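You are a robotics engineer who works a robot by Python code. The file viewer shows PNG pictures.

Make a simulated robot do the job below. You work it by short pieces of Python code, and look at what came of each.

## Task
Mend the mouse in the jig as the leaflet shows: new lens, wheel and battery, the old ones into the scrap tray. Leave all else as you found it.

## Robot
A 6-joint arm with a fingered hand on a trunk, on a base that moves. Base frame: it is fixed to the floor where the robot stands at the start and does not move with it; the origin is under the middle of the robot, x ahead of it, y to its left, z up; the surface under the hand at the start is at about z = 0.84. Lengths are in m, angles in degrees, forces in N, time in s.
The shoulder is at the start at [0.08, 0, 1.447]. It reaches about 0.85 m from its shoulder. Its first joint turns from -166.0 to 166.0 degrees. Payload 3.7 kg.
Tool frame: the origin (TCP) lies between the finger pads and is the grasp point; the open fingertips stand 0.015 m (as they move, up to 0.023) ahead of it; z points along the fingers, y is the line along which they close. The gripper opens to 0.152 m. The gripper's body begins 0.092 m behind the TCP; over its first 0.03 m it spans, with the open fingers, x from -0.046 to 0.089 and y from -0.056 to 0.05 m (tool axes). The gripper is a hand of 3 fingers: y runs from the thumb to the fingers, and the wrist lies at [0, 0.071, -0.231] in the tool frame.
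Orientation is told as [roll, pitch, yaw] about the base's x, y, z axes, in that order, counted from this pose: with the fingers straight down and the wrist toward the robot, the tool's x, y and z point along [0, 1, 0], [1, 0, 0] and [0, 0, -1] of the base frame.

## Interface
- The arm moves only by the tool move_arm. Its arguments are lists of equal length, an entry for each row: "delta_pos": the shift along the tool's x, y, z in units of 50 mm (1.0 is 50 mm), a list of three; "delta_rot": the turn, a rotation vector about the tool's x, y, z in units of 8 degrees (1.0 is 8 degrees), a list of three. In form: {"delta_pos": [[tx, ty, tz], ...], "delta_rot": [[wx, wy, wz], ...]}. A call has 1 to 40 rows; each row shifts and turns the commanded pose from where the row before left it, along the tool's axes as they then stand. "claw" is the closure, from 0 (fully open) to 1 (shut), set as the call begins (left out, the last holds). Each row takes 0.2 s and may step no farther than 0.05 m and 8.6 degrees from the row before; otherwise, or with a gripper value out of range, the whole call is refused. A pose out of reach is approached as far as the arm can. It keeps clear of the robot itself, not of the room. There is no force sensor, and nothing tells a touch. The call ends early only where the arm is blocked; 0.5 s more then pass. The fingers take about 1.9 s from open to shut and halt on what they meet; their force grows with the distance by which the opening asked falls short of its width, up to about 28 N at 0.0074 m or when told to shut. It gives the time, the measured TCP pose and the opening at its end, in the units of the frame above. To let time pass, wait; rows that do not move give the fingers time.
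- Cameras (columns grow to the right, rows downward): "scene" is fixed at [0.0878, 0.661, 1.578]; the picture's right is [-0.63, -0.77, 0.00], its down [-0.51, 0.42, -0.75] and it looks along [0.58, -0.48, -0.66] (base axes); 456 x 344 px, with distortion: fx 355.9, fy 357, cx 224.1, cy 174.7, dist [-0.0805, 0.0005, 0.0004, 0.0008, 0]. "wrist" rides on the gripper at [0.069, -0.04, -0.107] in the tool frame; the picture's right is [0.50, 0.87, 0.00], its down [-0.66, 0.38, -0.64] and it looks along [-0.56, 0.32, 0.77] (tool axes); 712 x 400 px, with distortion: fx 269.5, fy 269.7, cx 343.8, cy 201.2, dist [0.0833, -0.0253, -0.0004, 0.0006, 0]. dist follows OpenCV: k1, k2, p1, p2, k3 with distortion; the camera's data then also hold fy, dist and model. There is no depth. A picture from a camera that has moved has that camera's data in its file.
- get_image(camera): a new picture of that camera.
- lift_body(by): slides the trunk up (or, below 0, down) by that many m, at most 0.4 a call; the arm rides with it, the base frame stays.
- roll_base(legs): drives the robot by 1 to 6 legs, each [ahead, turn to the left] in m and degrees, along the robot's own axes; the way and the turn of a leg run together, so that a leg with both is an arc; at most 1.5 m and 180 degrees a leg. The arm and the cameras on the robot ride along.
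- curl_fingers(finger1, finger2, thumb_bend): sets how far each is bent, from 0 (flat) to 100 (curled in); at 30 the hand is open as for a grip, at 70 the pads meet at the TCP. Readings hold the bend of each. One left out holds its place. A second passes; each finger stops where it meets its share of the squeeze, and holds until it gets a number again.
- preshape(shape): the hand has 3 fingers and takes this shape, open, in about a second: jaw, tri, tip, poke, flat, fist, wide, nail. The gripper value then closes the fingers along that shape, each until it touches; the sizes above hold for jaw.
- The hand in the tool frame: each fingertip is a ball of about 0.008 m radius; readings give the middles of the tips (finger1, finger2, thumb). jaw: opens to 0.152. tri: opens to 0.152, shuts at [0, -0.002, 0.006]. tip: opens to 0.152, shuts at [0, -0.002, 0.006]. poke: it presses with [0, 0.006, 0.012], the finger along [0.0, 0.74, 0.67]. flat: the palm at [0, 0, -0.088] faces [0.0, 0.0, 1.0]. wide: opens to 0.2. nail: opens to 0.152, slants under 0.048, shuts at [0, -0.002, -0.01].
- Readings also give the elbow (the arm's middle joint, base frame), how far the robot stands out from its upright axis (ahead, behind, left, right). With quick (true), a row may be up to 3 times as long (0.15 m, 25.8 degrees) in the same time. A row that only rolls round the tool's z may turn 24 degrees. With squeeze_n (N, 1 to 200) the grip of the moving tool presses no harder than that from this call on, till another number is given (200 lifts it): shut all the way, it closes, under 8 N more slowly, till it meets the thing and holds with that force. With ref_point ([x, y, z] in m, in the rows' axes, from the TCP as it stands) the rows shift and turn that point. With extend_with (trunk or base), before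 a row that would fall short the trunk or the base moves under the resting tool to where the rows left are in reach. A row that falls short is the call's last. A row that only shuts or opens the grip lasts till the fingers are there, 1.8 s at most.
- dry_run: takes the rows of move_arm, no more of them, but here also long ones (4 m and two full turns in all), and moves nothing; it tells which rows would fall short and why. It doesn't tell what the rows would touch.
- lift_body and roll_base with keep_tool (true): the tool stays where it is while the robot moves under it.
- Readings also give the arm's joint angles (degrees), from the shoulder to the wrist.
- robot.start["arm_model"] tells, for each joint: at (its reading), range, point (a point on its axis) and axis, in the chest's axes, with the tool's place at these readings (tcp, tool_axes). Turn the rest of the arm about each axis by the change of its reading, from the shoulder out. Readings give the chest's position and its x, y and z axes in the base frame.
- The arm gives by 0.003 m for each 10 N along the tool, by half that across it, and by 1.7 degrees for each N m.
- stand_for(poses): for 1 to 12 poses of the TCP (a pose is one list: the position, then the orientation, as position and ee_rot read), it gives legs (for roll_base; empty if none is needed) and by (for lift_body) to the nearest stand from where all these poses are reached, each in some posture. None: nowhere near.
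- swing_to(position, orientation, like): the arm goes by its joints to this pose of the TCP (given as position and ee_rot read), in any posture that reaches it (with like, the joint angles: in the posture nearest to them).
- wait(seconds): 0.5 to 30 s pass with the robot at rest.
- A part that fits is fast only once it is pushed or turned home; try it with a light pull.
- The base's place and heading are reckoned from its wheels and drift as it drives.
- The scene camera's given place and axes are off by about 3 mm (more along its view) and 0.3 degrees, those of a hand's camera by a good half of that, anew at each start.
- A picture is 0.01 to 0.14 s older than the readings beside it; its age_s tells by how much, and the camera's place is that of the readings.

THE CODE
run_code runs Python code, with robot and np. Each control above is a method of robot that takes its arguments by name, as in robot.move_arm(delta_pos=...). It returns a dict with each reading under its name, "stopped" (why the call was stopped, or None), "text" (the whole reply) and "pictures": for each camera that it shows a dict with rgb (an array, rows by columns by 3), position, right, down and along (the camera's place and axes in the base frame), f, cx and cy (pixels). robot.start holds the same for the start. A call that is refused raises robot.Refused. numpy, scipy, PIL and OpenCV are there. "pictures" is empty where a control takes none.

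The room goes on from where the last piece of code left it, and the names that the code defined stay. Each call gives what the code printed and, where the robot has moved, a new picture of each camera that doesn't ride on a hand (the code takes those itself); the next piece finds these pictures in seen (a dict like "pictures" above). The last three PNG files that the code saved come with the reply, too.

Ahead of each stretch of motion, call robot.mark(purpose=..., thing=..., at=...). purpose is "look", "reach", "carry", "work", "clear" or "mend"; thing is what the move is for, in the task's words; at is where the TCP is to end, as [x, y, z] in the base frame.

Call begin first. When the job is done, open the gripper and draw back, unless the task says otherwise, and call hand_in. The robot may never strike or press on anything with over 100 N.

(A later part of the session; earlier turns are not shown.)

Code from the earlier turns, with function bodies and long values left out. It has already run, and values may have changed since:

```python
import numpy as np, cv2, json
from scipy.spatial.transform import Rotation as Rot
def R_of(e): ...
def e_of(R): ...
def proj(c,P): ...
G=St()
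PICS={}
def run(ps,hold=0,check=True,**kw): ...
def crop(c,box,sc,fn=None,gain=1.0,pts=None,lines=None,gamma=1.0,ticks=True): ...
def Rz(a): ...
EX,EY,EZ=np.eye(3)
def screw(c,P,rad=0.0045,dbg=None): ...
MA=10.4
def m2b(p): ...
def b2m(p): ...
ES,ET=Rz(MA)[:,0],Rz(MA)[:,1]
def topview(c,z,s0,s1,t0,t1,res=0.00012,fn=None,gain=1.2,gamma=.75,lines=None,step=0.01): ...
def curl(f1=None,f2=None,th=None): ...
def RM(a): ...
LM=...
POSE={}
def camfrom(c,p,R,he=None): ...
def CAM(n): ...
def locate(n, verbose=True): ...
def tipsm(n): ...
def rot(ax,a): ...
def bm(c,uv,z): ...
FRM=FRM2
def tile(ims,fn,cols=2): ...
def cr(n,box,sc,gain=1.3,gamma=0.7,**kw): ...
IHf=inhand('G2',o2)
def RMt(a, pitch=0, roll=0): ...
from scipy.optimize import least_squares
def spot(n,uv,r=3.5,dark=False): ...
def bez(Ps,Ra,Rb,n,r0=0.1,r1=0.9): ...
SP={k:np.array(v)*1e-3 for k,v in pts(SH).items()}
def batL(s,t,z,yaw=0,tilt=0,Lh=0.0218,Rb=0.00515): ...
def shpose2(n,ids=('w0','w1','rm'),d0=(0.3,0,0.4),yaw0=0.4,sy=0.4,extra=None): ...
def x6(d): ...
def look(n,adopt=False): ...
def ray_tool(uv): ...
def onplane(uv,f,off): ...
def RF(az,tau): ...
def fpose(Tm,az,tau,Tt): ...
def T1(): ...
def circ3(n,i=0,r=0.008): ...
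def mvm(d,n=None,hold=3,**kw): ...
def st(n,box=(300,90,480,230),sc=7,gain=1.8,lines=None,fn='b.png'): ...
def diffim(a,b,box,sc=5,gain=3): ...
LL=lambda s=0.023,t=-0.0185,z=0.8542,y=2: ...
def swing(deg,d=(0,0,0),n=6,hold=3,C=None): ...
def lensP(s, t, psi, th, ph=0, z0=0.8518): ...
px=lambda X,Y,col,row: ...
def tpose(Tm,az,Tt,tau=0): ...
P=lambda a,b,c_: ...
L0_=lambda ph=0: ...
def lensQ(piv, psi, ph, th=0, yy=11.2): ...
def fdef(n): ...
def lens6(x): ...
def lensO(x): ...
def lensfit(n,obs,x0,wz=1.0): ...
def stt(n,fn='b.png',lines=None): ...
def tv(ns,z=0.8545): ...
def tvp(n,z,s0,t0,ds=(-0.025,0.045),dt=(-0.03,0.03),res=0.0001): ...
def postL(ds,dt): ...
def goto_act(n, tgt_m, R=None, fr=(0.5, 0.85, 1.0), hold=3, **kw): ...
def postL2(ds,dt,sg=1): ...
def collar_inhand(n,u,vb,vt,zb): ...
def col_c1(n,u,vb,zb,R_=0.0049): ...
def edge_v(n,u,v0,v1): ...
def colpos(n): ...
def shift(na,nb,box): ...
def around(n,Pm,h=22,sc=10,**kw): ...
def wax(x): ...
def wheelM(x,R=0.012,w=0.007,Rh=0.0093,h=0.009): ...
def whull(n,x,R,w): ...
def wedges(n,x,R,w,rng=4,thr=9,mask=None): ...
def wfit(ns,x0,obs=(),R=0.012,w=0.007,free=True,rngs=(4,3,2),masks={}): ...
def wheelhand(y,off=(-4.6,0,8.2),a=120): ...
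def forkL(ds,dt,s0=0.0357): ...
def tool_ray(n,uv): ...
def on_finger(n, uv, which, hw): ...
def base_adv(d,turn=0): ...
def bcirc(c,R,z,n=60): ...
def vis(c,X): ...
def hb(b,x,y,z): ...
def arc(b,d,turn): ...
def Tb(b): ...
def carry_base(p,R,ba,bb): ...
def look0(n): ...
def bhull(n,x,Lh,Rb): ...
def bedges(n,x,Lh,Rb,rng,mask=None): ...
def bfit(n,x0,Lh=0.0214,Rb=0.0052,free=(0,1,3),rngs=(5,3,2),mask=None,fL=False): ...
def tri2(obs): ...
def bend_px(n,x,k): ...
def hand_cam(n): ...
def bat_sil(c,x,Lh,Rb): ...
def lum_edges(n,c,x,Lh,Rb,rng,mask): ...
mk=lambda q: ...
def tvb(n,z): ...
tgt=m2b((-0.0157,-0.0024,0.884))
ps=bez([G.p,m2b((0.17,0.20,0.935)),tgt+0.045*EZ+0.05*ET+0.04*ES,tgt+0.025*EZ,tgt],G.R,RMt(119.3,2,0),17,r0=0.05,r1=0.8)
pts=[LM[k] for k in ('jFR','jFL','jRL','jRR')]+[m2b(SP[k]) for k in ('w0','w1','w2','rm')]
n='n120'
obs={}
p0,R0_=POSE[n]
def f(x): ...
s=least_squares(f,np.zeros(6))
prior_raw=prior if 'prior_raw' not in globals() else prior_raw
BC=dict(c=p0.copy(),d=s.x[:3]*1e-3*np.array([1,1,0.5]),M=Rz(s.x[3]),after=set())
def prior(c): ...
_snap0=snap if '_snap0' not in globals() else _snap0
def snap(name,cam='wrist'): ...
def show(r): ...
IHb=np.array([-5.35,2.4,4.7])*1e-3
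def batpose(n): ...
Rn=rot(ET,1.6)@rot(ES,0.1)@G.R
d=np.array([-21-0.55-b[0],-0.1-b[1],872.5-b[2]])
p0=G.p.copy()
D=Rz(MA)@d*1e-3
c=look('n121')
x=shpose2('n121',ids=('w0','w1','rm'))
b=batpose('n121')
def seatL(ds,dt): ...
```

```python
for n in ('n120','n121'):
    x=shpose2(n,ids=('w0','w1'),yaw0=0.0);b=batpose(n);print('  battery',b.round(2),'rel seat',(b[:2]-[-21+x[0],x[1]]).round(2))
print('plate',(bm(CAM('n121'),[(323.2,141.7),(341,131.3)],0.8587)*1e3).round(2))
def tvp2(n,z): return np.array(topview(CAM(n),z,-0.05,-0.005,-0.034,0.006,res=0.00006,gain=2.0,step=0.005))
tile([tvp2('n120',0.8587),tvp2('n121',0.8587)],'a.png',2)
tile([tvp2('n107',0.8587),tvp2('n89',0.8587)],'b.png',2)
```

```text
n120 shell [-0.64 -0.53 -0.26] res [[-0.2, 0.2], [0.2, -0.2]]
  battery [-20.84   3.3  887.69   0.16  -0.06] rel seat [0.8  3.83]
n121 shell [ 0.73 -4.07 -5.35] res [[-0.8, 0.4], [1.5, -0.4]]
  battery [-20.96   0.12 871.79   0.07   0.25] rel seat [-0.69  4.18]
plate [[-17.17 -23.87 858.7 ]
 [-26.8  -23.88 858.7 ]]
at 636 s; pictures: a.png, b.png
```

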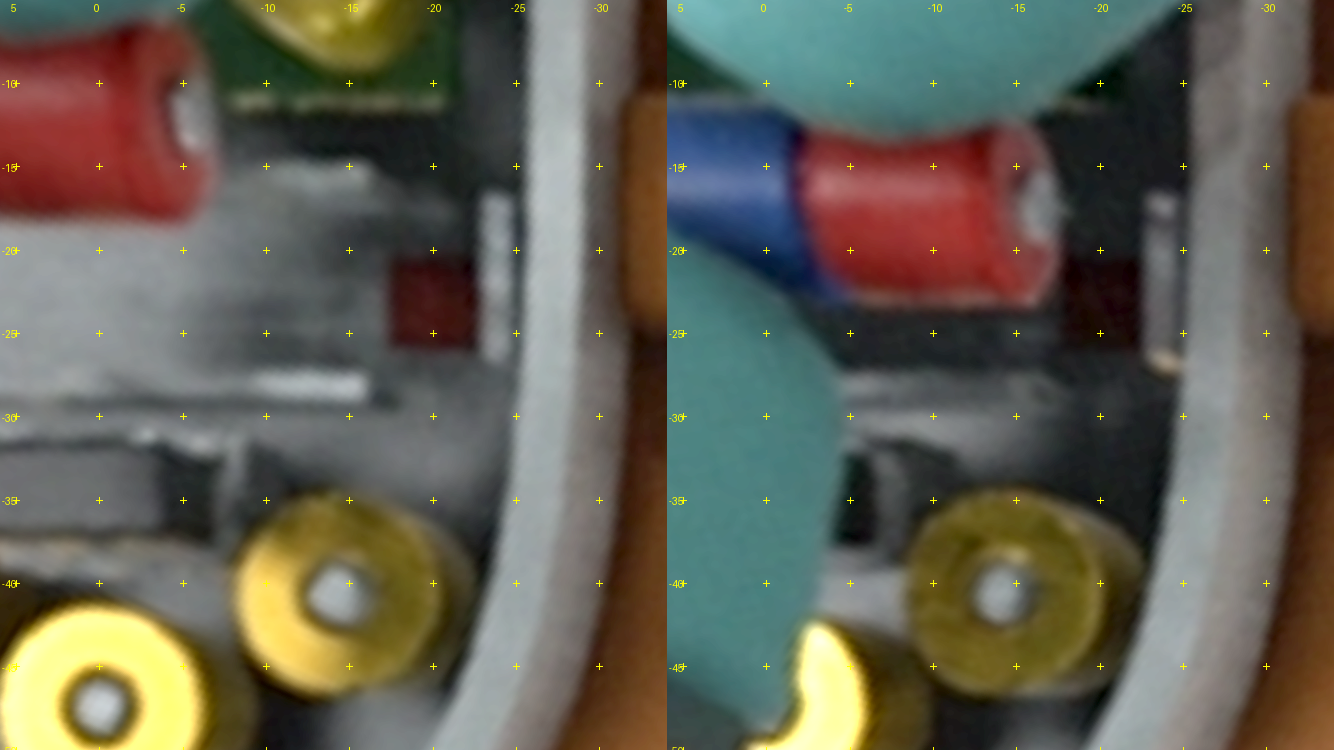

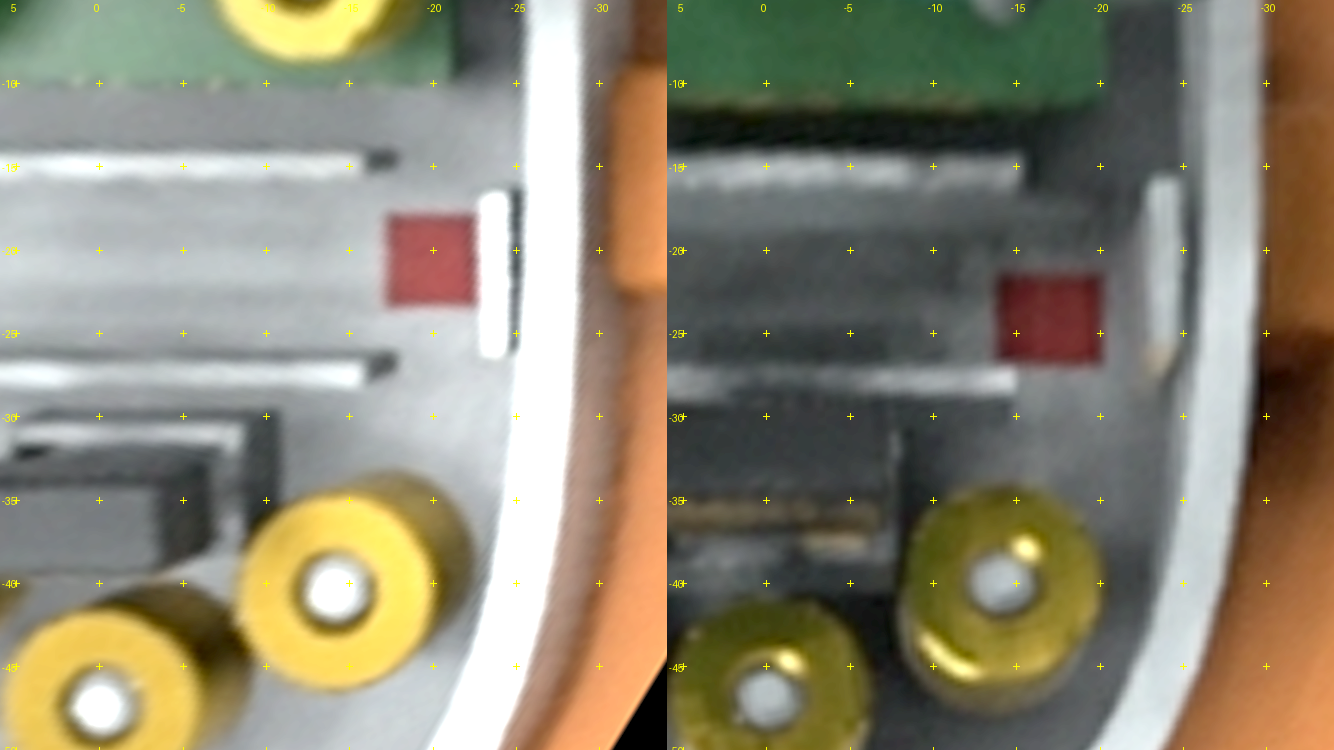

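```python
mvm([-0.7,-0.5,-2.7],n=2)
c=look('n122');b=batpose('n122');print('battery',b.round(2))
print(shift('n121','n122',(318,126,346,146)),shift('n121','n122',(368,123,388,143)),shift('n121','n122',(324,147,350,175)))
tile([tvp2('n121',0.8587),tvp2('n122',0.8587)],'a.png',2)
tile([cr(n,(300,105,410,235),6,gain=2) for n in ('n121','n122')],'b.png',2)
```

```text
t 637.6 m [-15.5  -4.4 863.5] rot [  2.5  -1.7 119.3] w 0.0114 q [70.1, -7.8, 0.0, 103.7, -14.2, -60.0, -161.0] chest 1.4476 stopped None
  err mm (s,t,z) [ 0.8  1.2 -2.6] deg [ 0.16 -0.59 -0.06] tips r [16.5 12.  13.2] z [-10.   -9.5 -10.7] bend [72.0, 73.0, 59.0]
n122 {'jFL': array([-1.8,  0. ]), 'jRR': array([-4.1,  0.9])}
 located n122 corr [-1.4  0.2  0.3  0.   0.1 -0.3] cost 4.3 mouse frame [-0.0169 -0.0034  0.8637] rot [  2.49  -1.68 119.32] off G [-1.   2.  -2.5]
battery [-21.92  -0.98 868.64   0.03   0.25]
(np.float64(4.125), np.float64(3.25), 0.89) (np.float64(0.5), np.float64(6.0), 0.72) (np.float64(0.0), np.float64(0.375), 0.93)
at 638 s; pictures: scene, a.png, b.png
```

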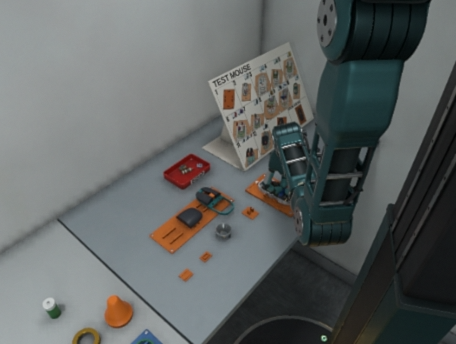

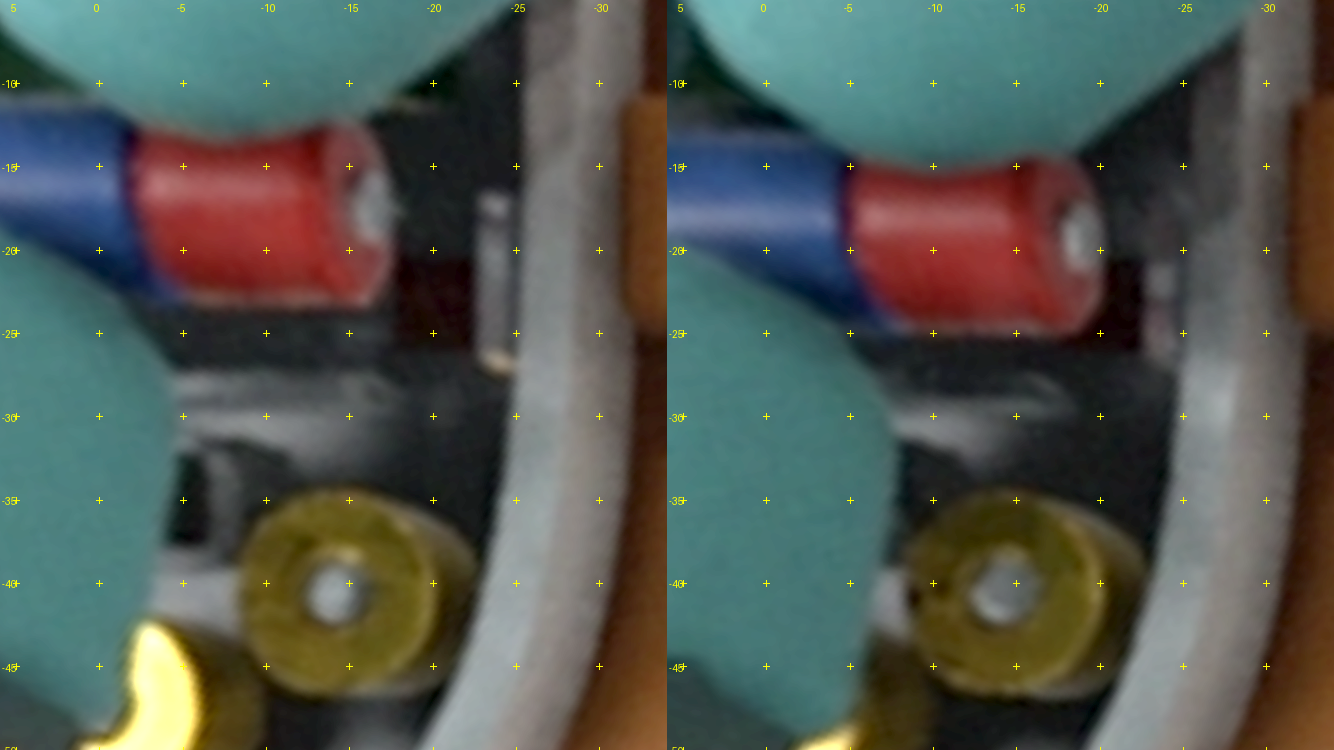

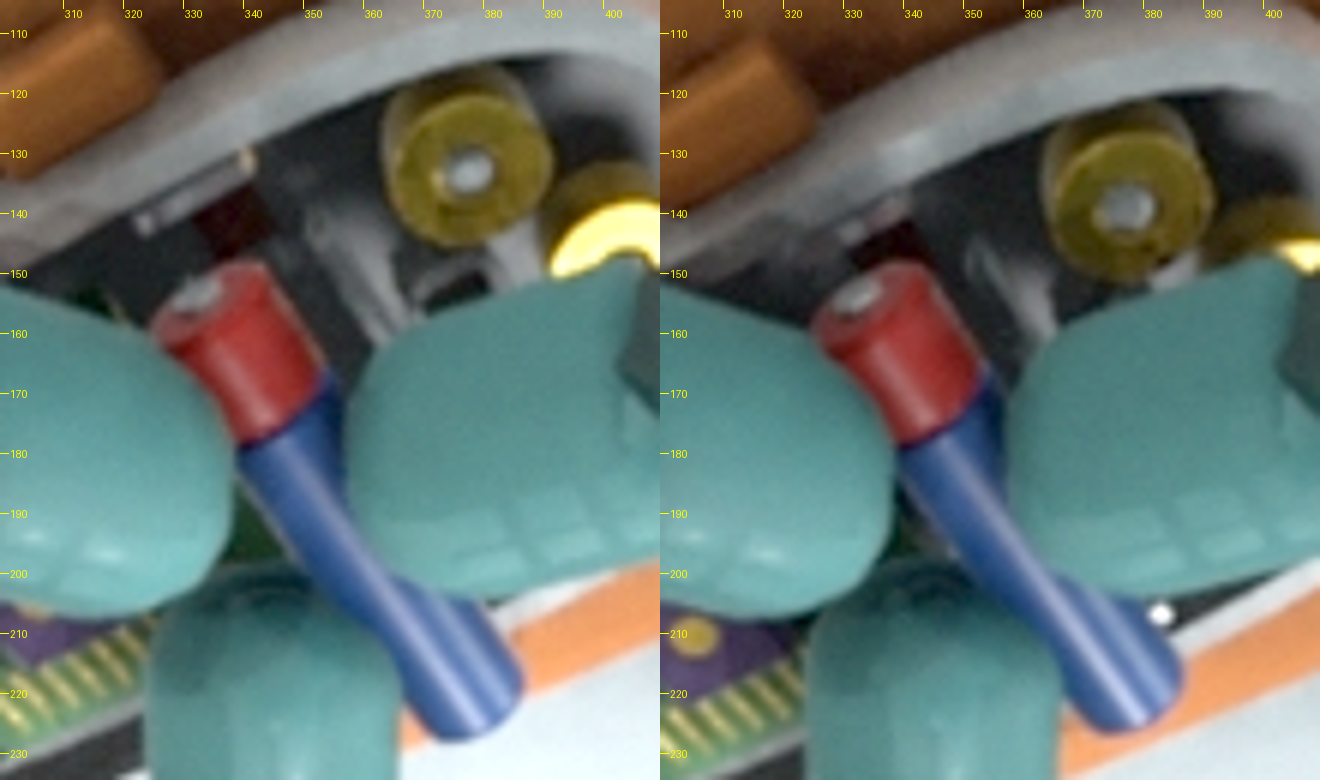

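```python
mvm([0.2,0.6,0],n=1,hold=2)
c=look('n123');b=batpose('n123');print('battery',b.round(2))
print(shift('n122','n123',(368,129,388,149)),shift('n122','n123',(324,147,350,175)),shift('n122','n123',(368,210,390,230)))
tile([tvp2('n122',0.8587),tvp2('n123',0.8587)],'a.png',2)
tile([cr(n,(300,105,410,235),6,gain=2) for n in ('n122','n123')],'b.png',2)
```

```text
t 638.7 m [-17.6  -3.6 866.4] rot [  2.5  -1.7 119.3] w 0.0114 q [70.1, -8.0, 0.0, 104.1, -14.2, -60.2, -161.0] chest 1.4476 stopped None
  err mm (s,t,z) [-1.5  1.3  0.3] deg [ 0.16 -0.59 -0.06] tips r [16.5 11.5 13.2] z [-10.   -9.7 -10.7] bend [72.0, 73.0, 59.0]
n123 {'jFL': array([-0.4, -0.3]), 'jRR': array([-0.9, -1.6])}
 located n123 corr [-0.1  0.5  0.1 -0.1  0.2 -0.8] cost 1.2 mouse frame [-0.0176 -0.0027  0.8646] rot [  2.43  -1.74 119.34] off G [-1.9  2.  -1.5]
battery [-22.62  -0.28 869.6    0.05   0.33]
(np.float64(-2.5), np.float64(-1.375), 0.85) (np.float64(-0.125), np.float64(-0.125), 0.96) (np.float64(-0.25), np.float64(-0.375), 0.97)
at 639 s; pictures: scene, a.png, b.png
```

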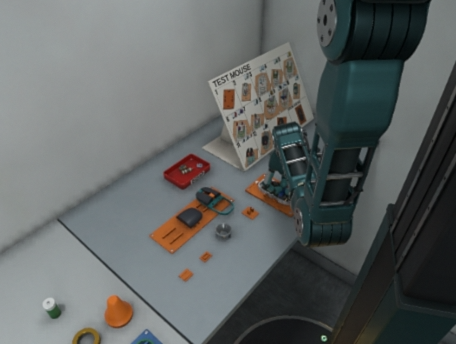

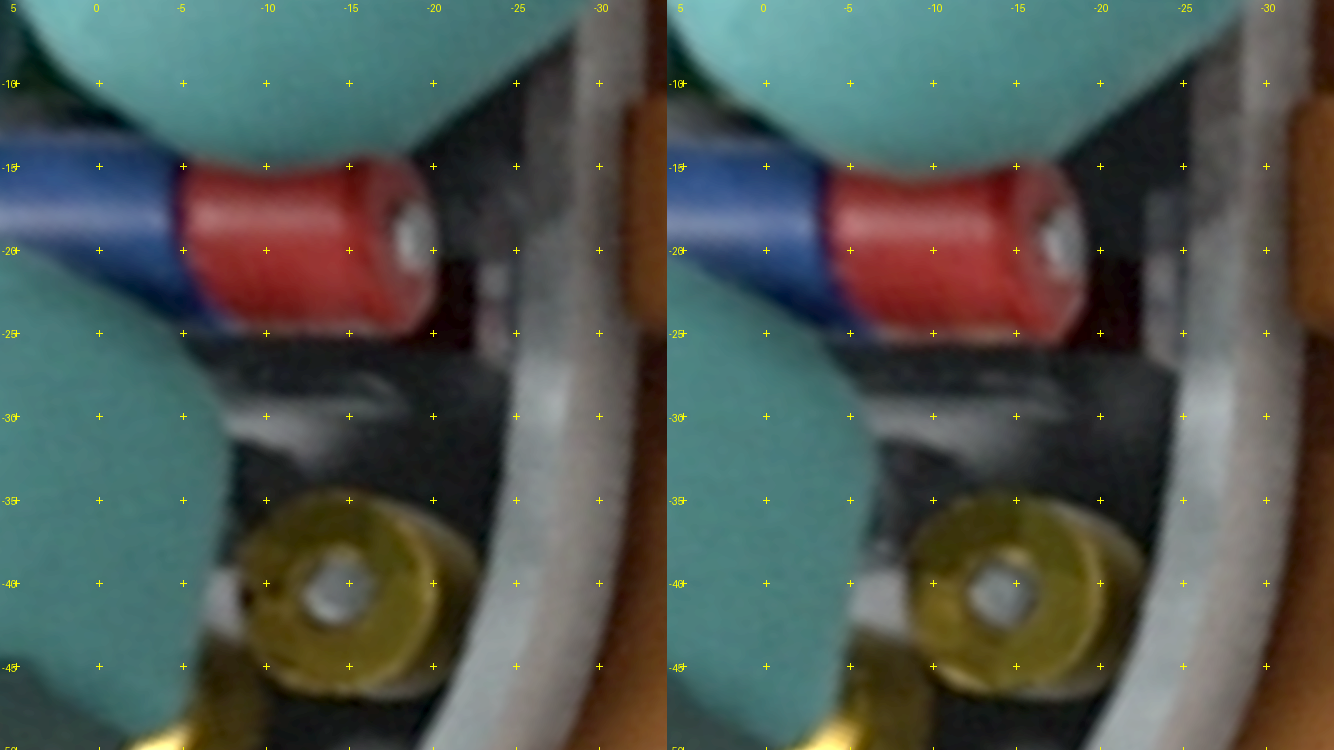

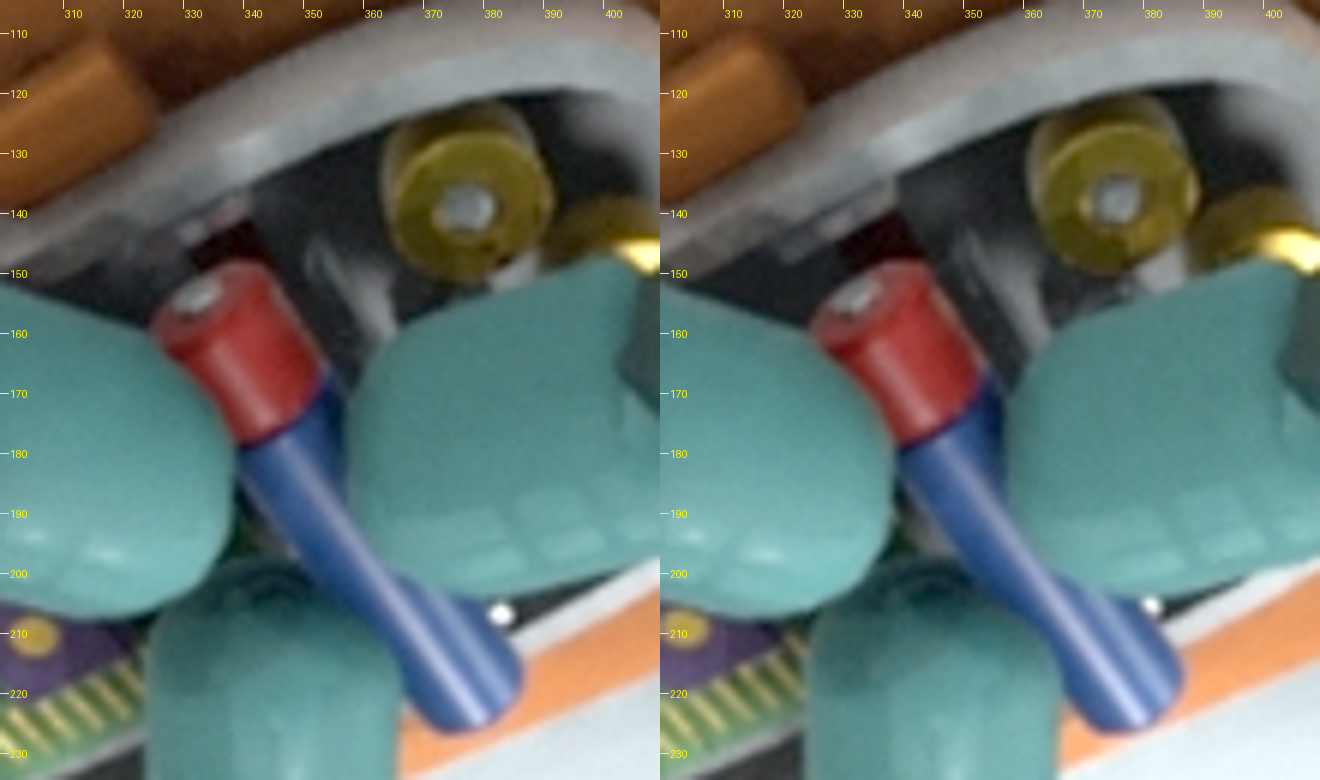

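```python
run([],hold=2,claw=0.87)
c=look('n124')
tile([tvp2('n124',0.8587)],'a.png',1)
tile([cr(n,(300,105,410,235),8,gain=2,lines=l) for n,l in (('n124',None),('n124',batL(-0.0217,-0.00035,0.8568,0,0,0.022,0.005)))],'b.png',2)
```

```text
t 640.0 m [-17.5  -3.7 866.5] rot [  2.5  -1.7 119.3] w 0.0194 q [70.1, -8.0, 0.0, 104.1, -14.2, -60.2, -161.0] chest 1.4476 stopped None
  err mm (s,t,z) [-1.4  1.2  0.4] deg [ 0.16 -0.59 -0.06] tips r [18.7 18.7 18.5] z [-10.   -9.  -10.3] bend [70.0, 71.0, 57.0]
n124 {'jFL': array([-0.4, -0.3]), 'jRR': array([-1. , -1.7])}
 located n124 corr [-0.2  0.6  0.1 -0.2  0.3 -1. ] cost 1.5 mouse frame [-0.0175 -0.0028  0.8647] rot [  2.44  -1.74 119.33] off G [-1.8  1.9 -1.4]
at 640 s; pictures: scene, a.png, b.png
```

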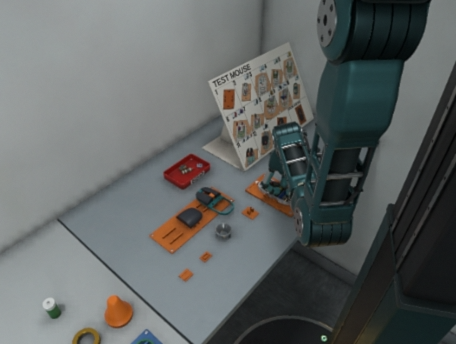

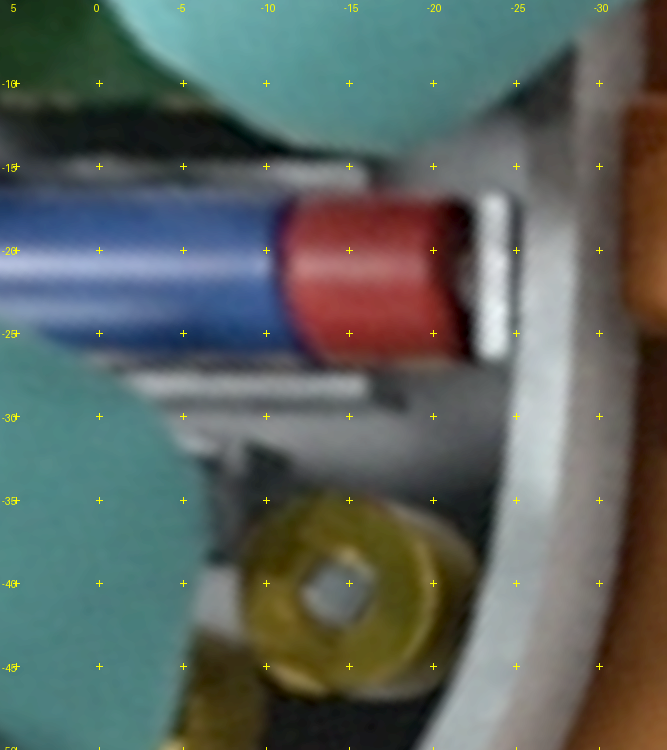

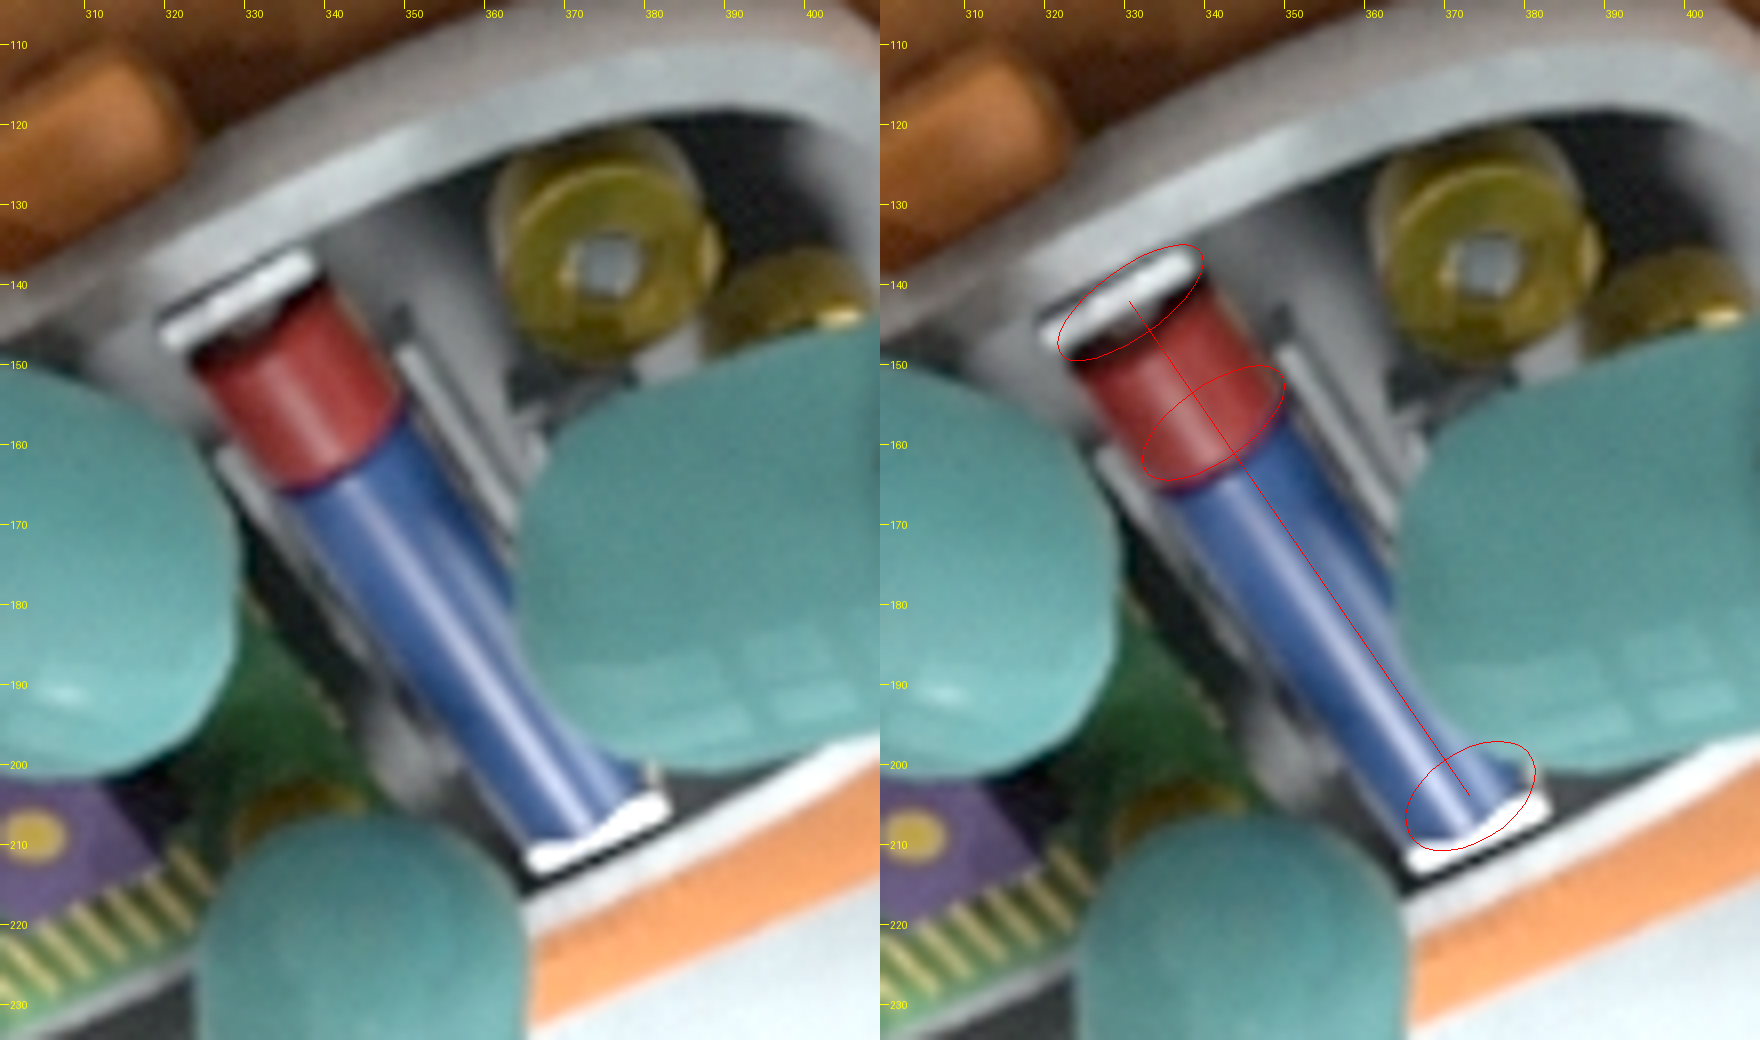

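```python
print(FRM);print(IHf)
tile([cr(n,(150,40,560,330),2,gain=1.5) for n in ['F0','F2','F6','F8','G3','G5']],'a.png',2)
```

```text
{'hR': array([-0.005 , -0.0138,  0.0002]), 'hL': array([-0.0047,  0.014 ,  0.0002]), 'cR': array([-0.0106, -0.0253,  0.0003]), 'cL': array([-0.0102,  0.0255,  0.0003]), 'dFR': array([ 0.0167, -0.0047,  0.0147]), 'dFL': array([0.0174, 0.0049, 0.0147]), 'nRR': array([ 0.0508, -0.0051,  0.0037]), 'nRL': array([0.0508, 0.0053, 0.0037]), 'nFR': array([ 0.0599, -0.0052,  0.0024]), 'nFL': array([0.0607, 0.0055, 0.0024])}
(array([-0.023 , -0.0117,  0.0031]), array([[-0.8197, -0.5376,  0.1976],
       [-0.5229,  0.8432,  0.1249],
       [-0.2338, -0.0009, -0.9723]]))
at 640 s; pictures: a.png
```

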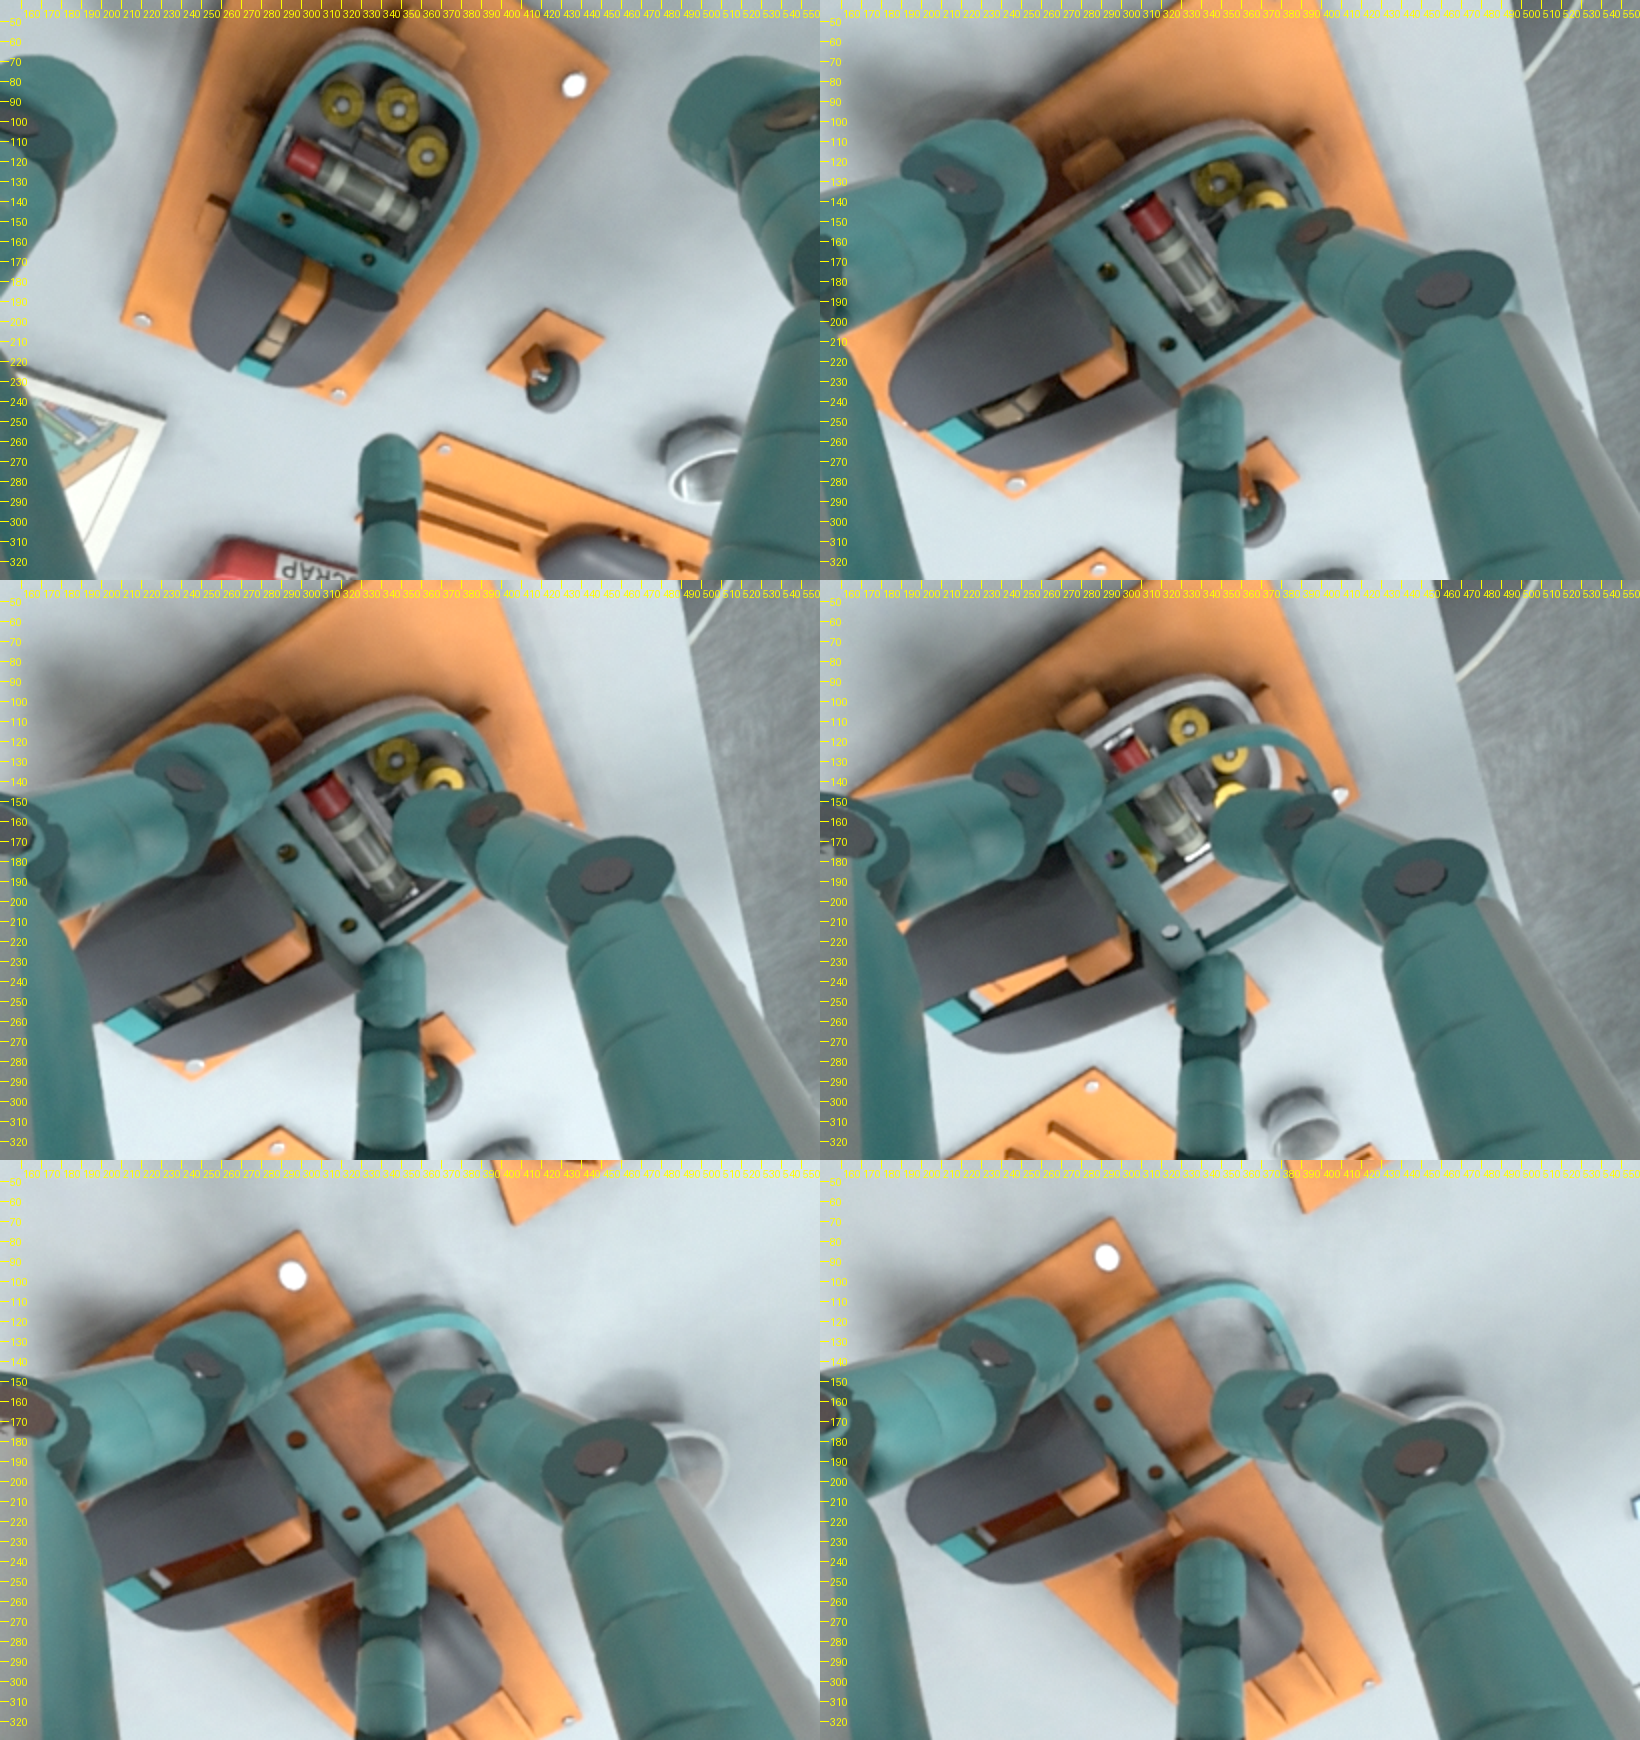

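```python
robot.mark(purpose='work',thing='new battery',at=list(m2b((-0.014,0,0.878))))
Rp=rot(ET,4.0)@G.R
run([(P(0,0,5),G.R),(P(1.5,1,14),rot(ET,2)@G.R),(P(4,2.5,23),Rp)],squeeze_n=24)
r=curl(69.5,49.5,49)
c=look('n125');print((tipsm('n125')*1e3).round(1))
tile([cr('n125',(200,60,480,300),4,gain=1.6)],'b.png',1)
```

```text
t 641.4 m [-11.1  -0.4 888.9] rot [  5.9  -3.6 119.2] w 0.0191 q [66.5, -5.6, 0.0, 107.0, -17.7, -68.9, -160.2] chest 1.4476 stopped None
  err mm (s,t,z) [ 1.   2.  -0.2] deg [ 0.15 -0.7  -0.01] tips r [18.7 18.7 18.1] z [-10.   -9.   -8.7] bend [70.0, 71.0, 57.0]
t 642.7 m [-11.4  -0.4 888.6] rot [  5.9  -3.6 119.2] w 0.0227 q [66.6, -5.6, 0.0, 107.0, -17.6, -68.9, -160.2] chest 1.4476 stopped None
  err mm (s,t,z) [ 0.7  2.1 -0.5] deg [ 0.15 -0.7  -0.01] tips r [ 1.4 44.3 37. ] z [-3.5  4.5 -1.1] bend [75.0, 52.0, 49.0]
[(75.0, np.float64(0.0014), -0.0035), (52.0, np.float64(0.0443), 0.0045), (49.0, np.float64(0.037), -0.0011)]
n125 {'jFL': array([-1.9,  0.4]), 'jRL': array([-2.3,  0.5])}
 located n125 corr [-1.3  0.2  0.   0.   0.5  0.4] cost 4.0 mouse frame [-0.0129 -0.0003  0.8876] rot [  5.93  -3.67 119.25] off G [-1.2  2.  -1.5]
[[-13.9  -0.2 891.2]
 [  9.3  37.7 880.5]
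 [  5.1 -32.6 886.3]]
at 643 s; pictures: scene, b.png
```

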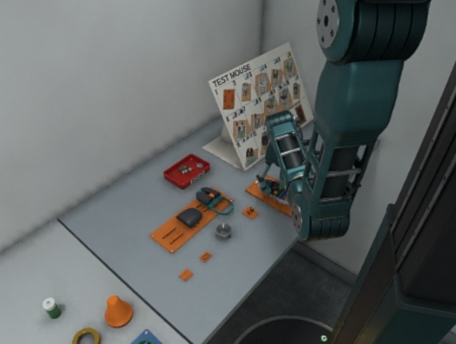

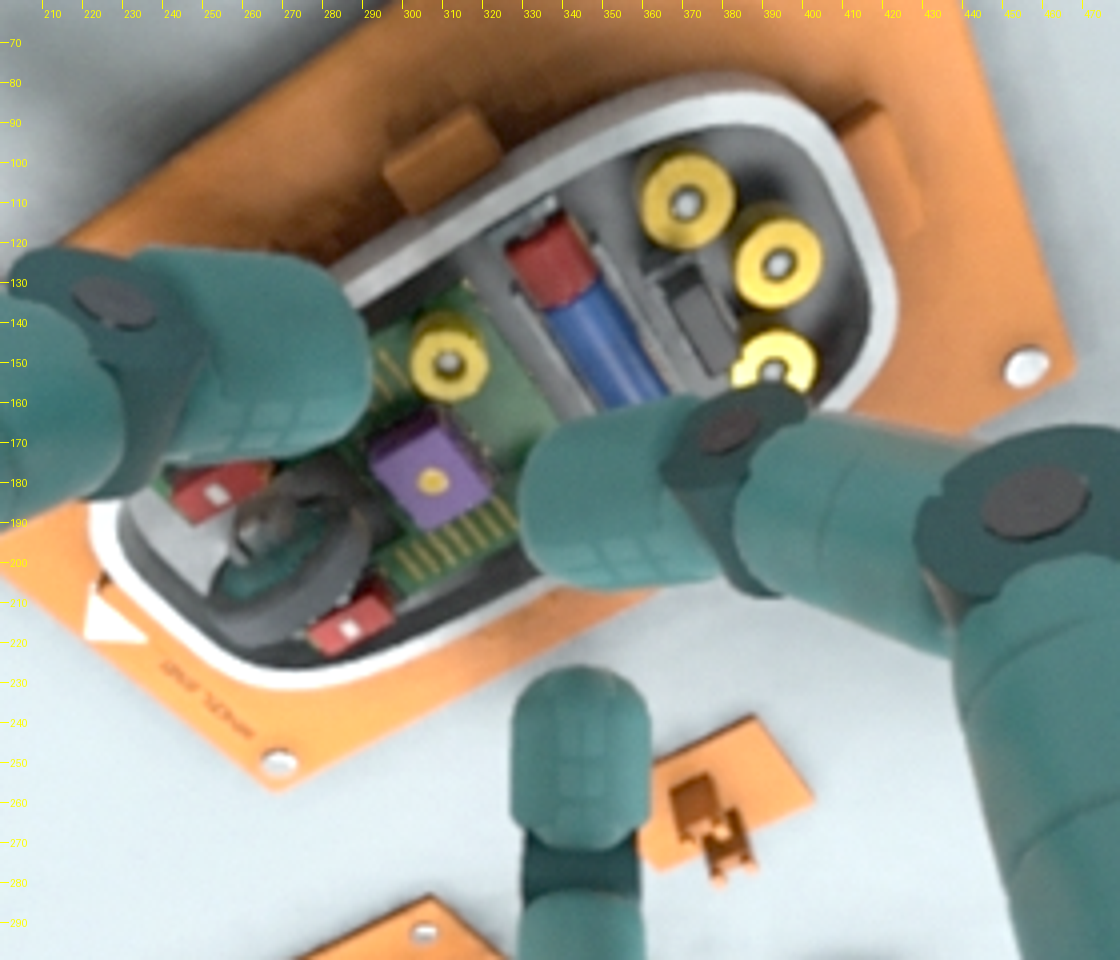

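```python
r=robot.wait(seconds=1.5);G.last=r;show(r)
c=look('n126');print((tipsm('n126')*1e3).round(1));x=shpose2('n126',ids=('w0','w1'),yaw0=0)
tile([cr('n126',(200,60,480,300),4,gain=1.6)],'b.png',1)
```

```text
t 644.2 m [-11.5  -0.3 888.6] rot [  5.8  -3.6 119.2] w 0.0385 q [66.6, -5.6, 0.0, 106.9, -17.6, -68.9, -160.2] chest 1.4476 stopped None
  err mm (s,t,z) [ 0.6  2.1 -0.5] deg [ 0.2  -0.78 -0.02] tips r [10.1 48.3 47.7] z [6.4 6.7 6. ] bend [69.0, 49.0, 49.0]
n126 {'jFL': array([-1.9,  0.5]), 'jRL': array([-2.3,  0.6])}
 located n126 corr [-1.3  0.2 -0.   0.   0.5  0.4] cost 4.2 mouse frame [-0.013  -0.0003  0.8876] rot [  5.88  -3.67 119.25] off G [-1.3  1.9 -1.5]
[[-23.9  -0.  882.5]
 [ 10.7  41.2 878.2]
 [ 10.  -41.5 878.5]]
n126 shell [-0.38 -0.26 -0.08] res [[-0.1, 0.0], [0.1, -0.0]]
at 644 s; pictures: scene, b.png
```

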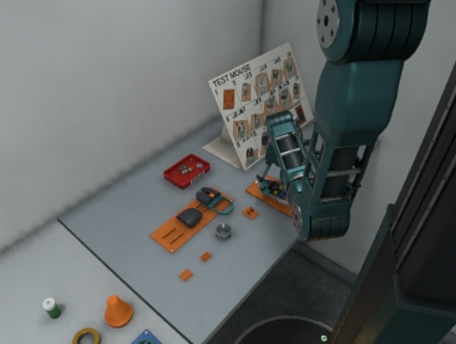

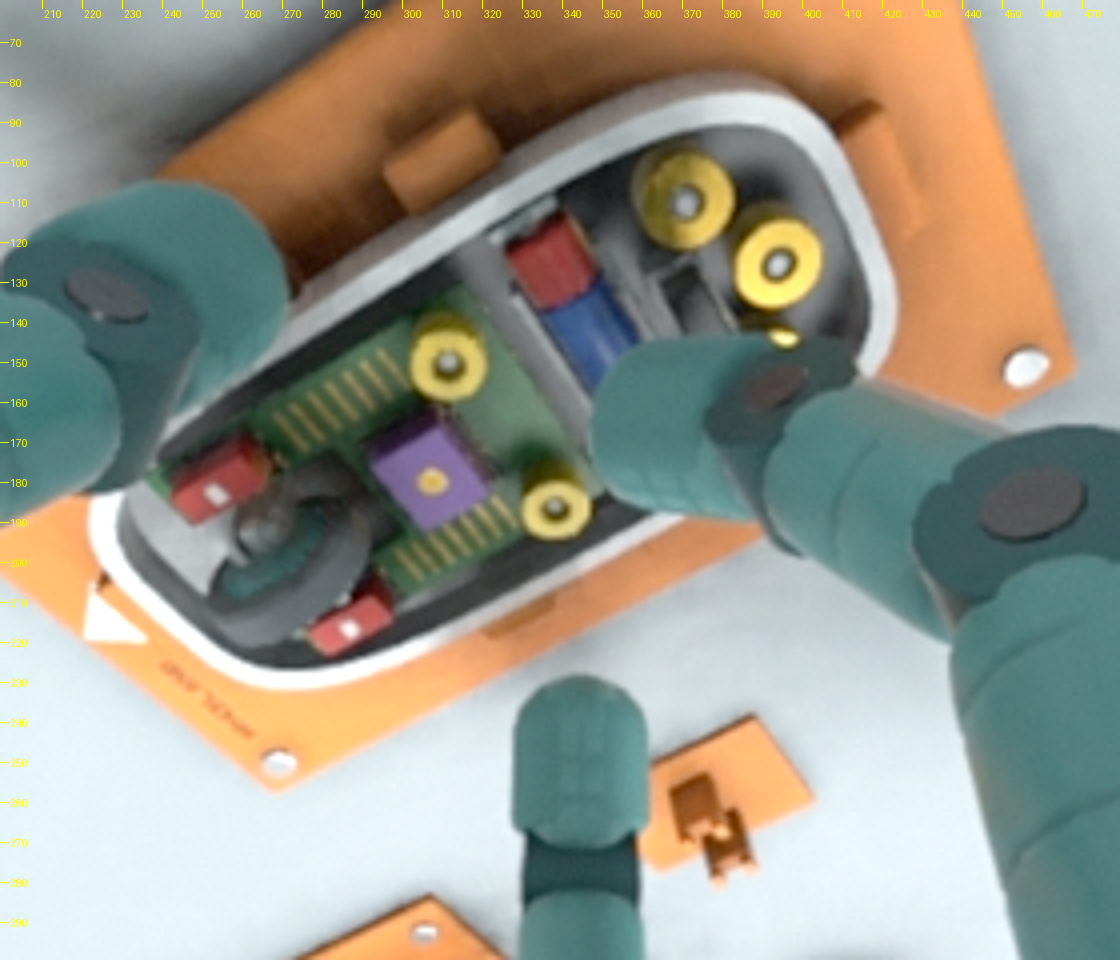

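```python
dd=np.array([-0.9,0.25,0])*1e-3;BC['d']=BC['d']+dd;G.p=G.p+dd
run([(P(1.5,0,-4),G.R),(P(1.9,0,-8.5),G.R),(P(1.9,0,-11),G.R),(P(1.9,0,-12.5),G.R),(P(1.9,0,-14),G.R)],hold=2)
c=look('n127');print((tipsm('n127')*1e3).round(1))
tile([cr('n127',(290,100,430,220),7,gain=1.8)],'b.png',1)
```

```text
t 646.0 m [-10.8  -2.1 876.6] rot [  6.   -3.6 119.2] w 0.0389 q [66.5, -5.3, 0.0, 104.0, -18.1, -66.3, -159.2] chest 1.447 stopped None
  err mm (s,t,z) [ 0.2 -0.1  1.5] deg [ 0.1  -0.61 -0.01] tips r [10.1 48.3 47.7] z [6.9 6.7 6. ] bend [69.0, 49.0, 49.0]
n127 {'jFL': array([ 0.4, -0.1])}
 located n127 corr [ 0.2 -0.1  0.1  0.  -0.1 -0.2] cost 0.2 mouse frame [-0.0108 -0.0018  0.8761] rot [  5.9   -3.55 119.22] off G [0.1 0.3 0.9]
[[-21.7  -2.2 870.4]
 [ 12.9  39.7 866.6]
 [ 12.2 -43.  867.1]]
at 646 s; pictures: scene, b.png
```

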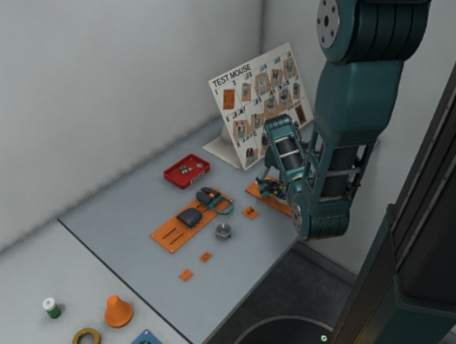

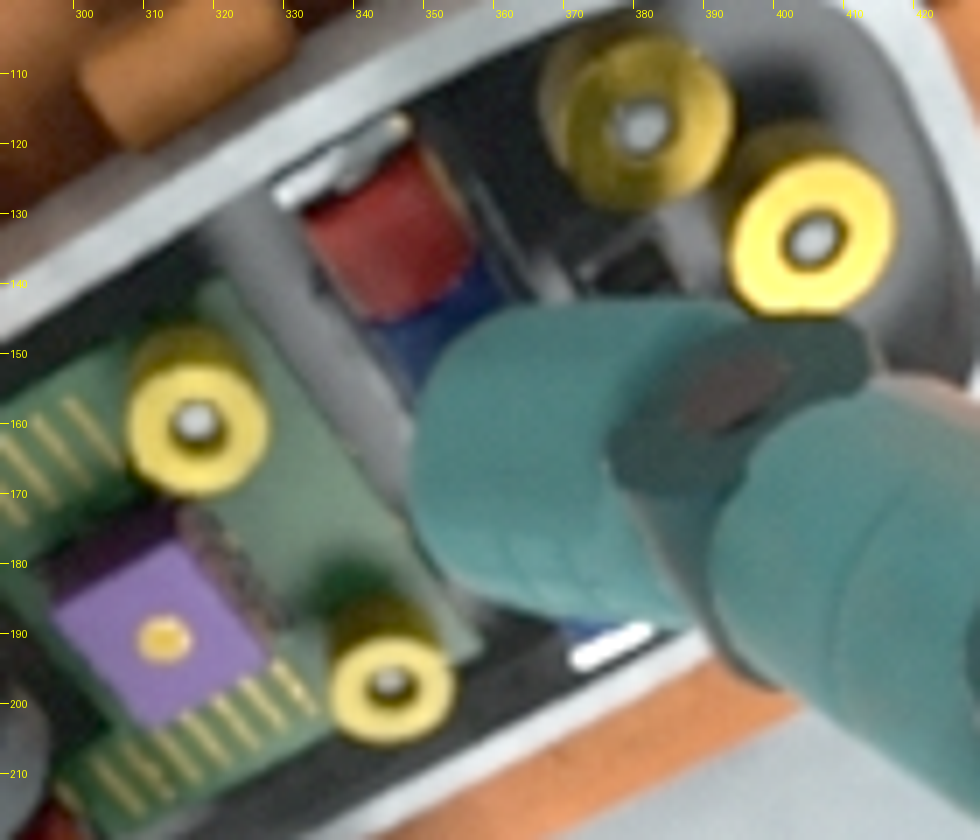

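```python
pG,RG=POSE['G4']
robot.mark(purpose='reach',thing='frame',at=list(pG))
tgt=pG+0.019*EZ;p1=P(0,0,10)
ps=[(P(0,0,4),G.R),(p1,G.R)]+bez([p1,p1+0.045*EZ,m2b((0.045,0.08,0.925)),tgt+0.04*EZ,tgt],G.R,RG,12)
run(ps,hold=3)
c=look('n128')
tile([cr(n,(170,70,440,300),3,gain=1.5) for n in ['n128','G5']],'a.png',2)
```

```text
t 649.9 m [ 87.9 148.7 886. ] rot [ 11.   -7.2 122. ] w 0.0389 q [30.4, 4.5, 0.0, 95.2, -31.9, -86.6, -132.5] chest 1.4469 stopped None
  err mm (s,t,z) [ 1.   1.7 -0.5] deg [ 0.33 -0.6   0.06] tips r [10.5 48.3 47.7] z [6.  6.7 6. ] bend [69.0, 49.0, 49.0]
n128 {}
 located n128 corr [0. 0. 0. 0. 0. 0.] cost 0.0 mouse frame [0.0873 0.1485 0.8856] rot [ 10.99  -7.18 121.97] off G [ 0.2  1.6 -0.9]
at 650 s; pictures: scene, a.png
```

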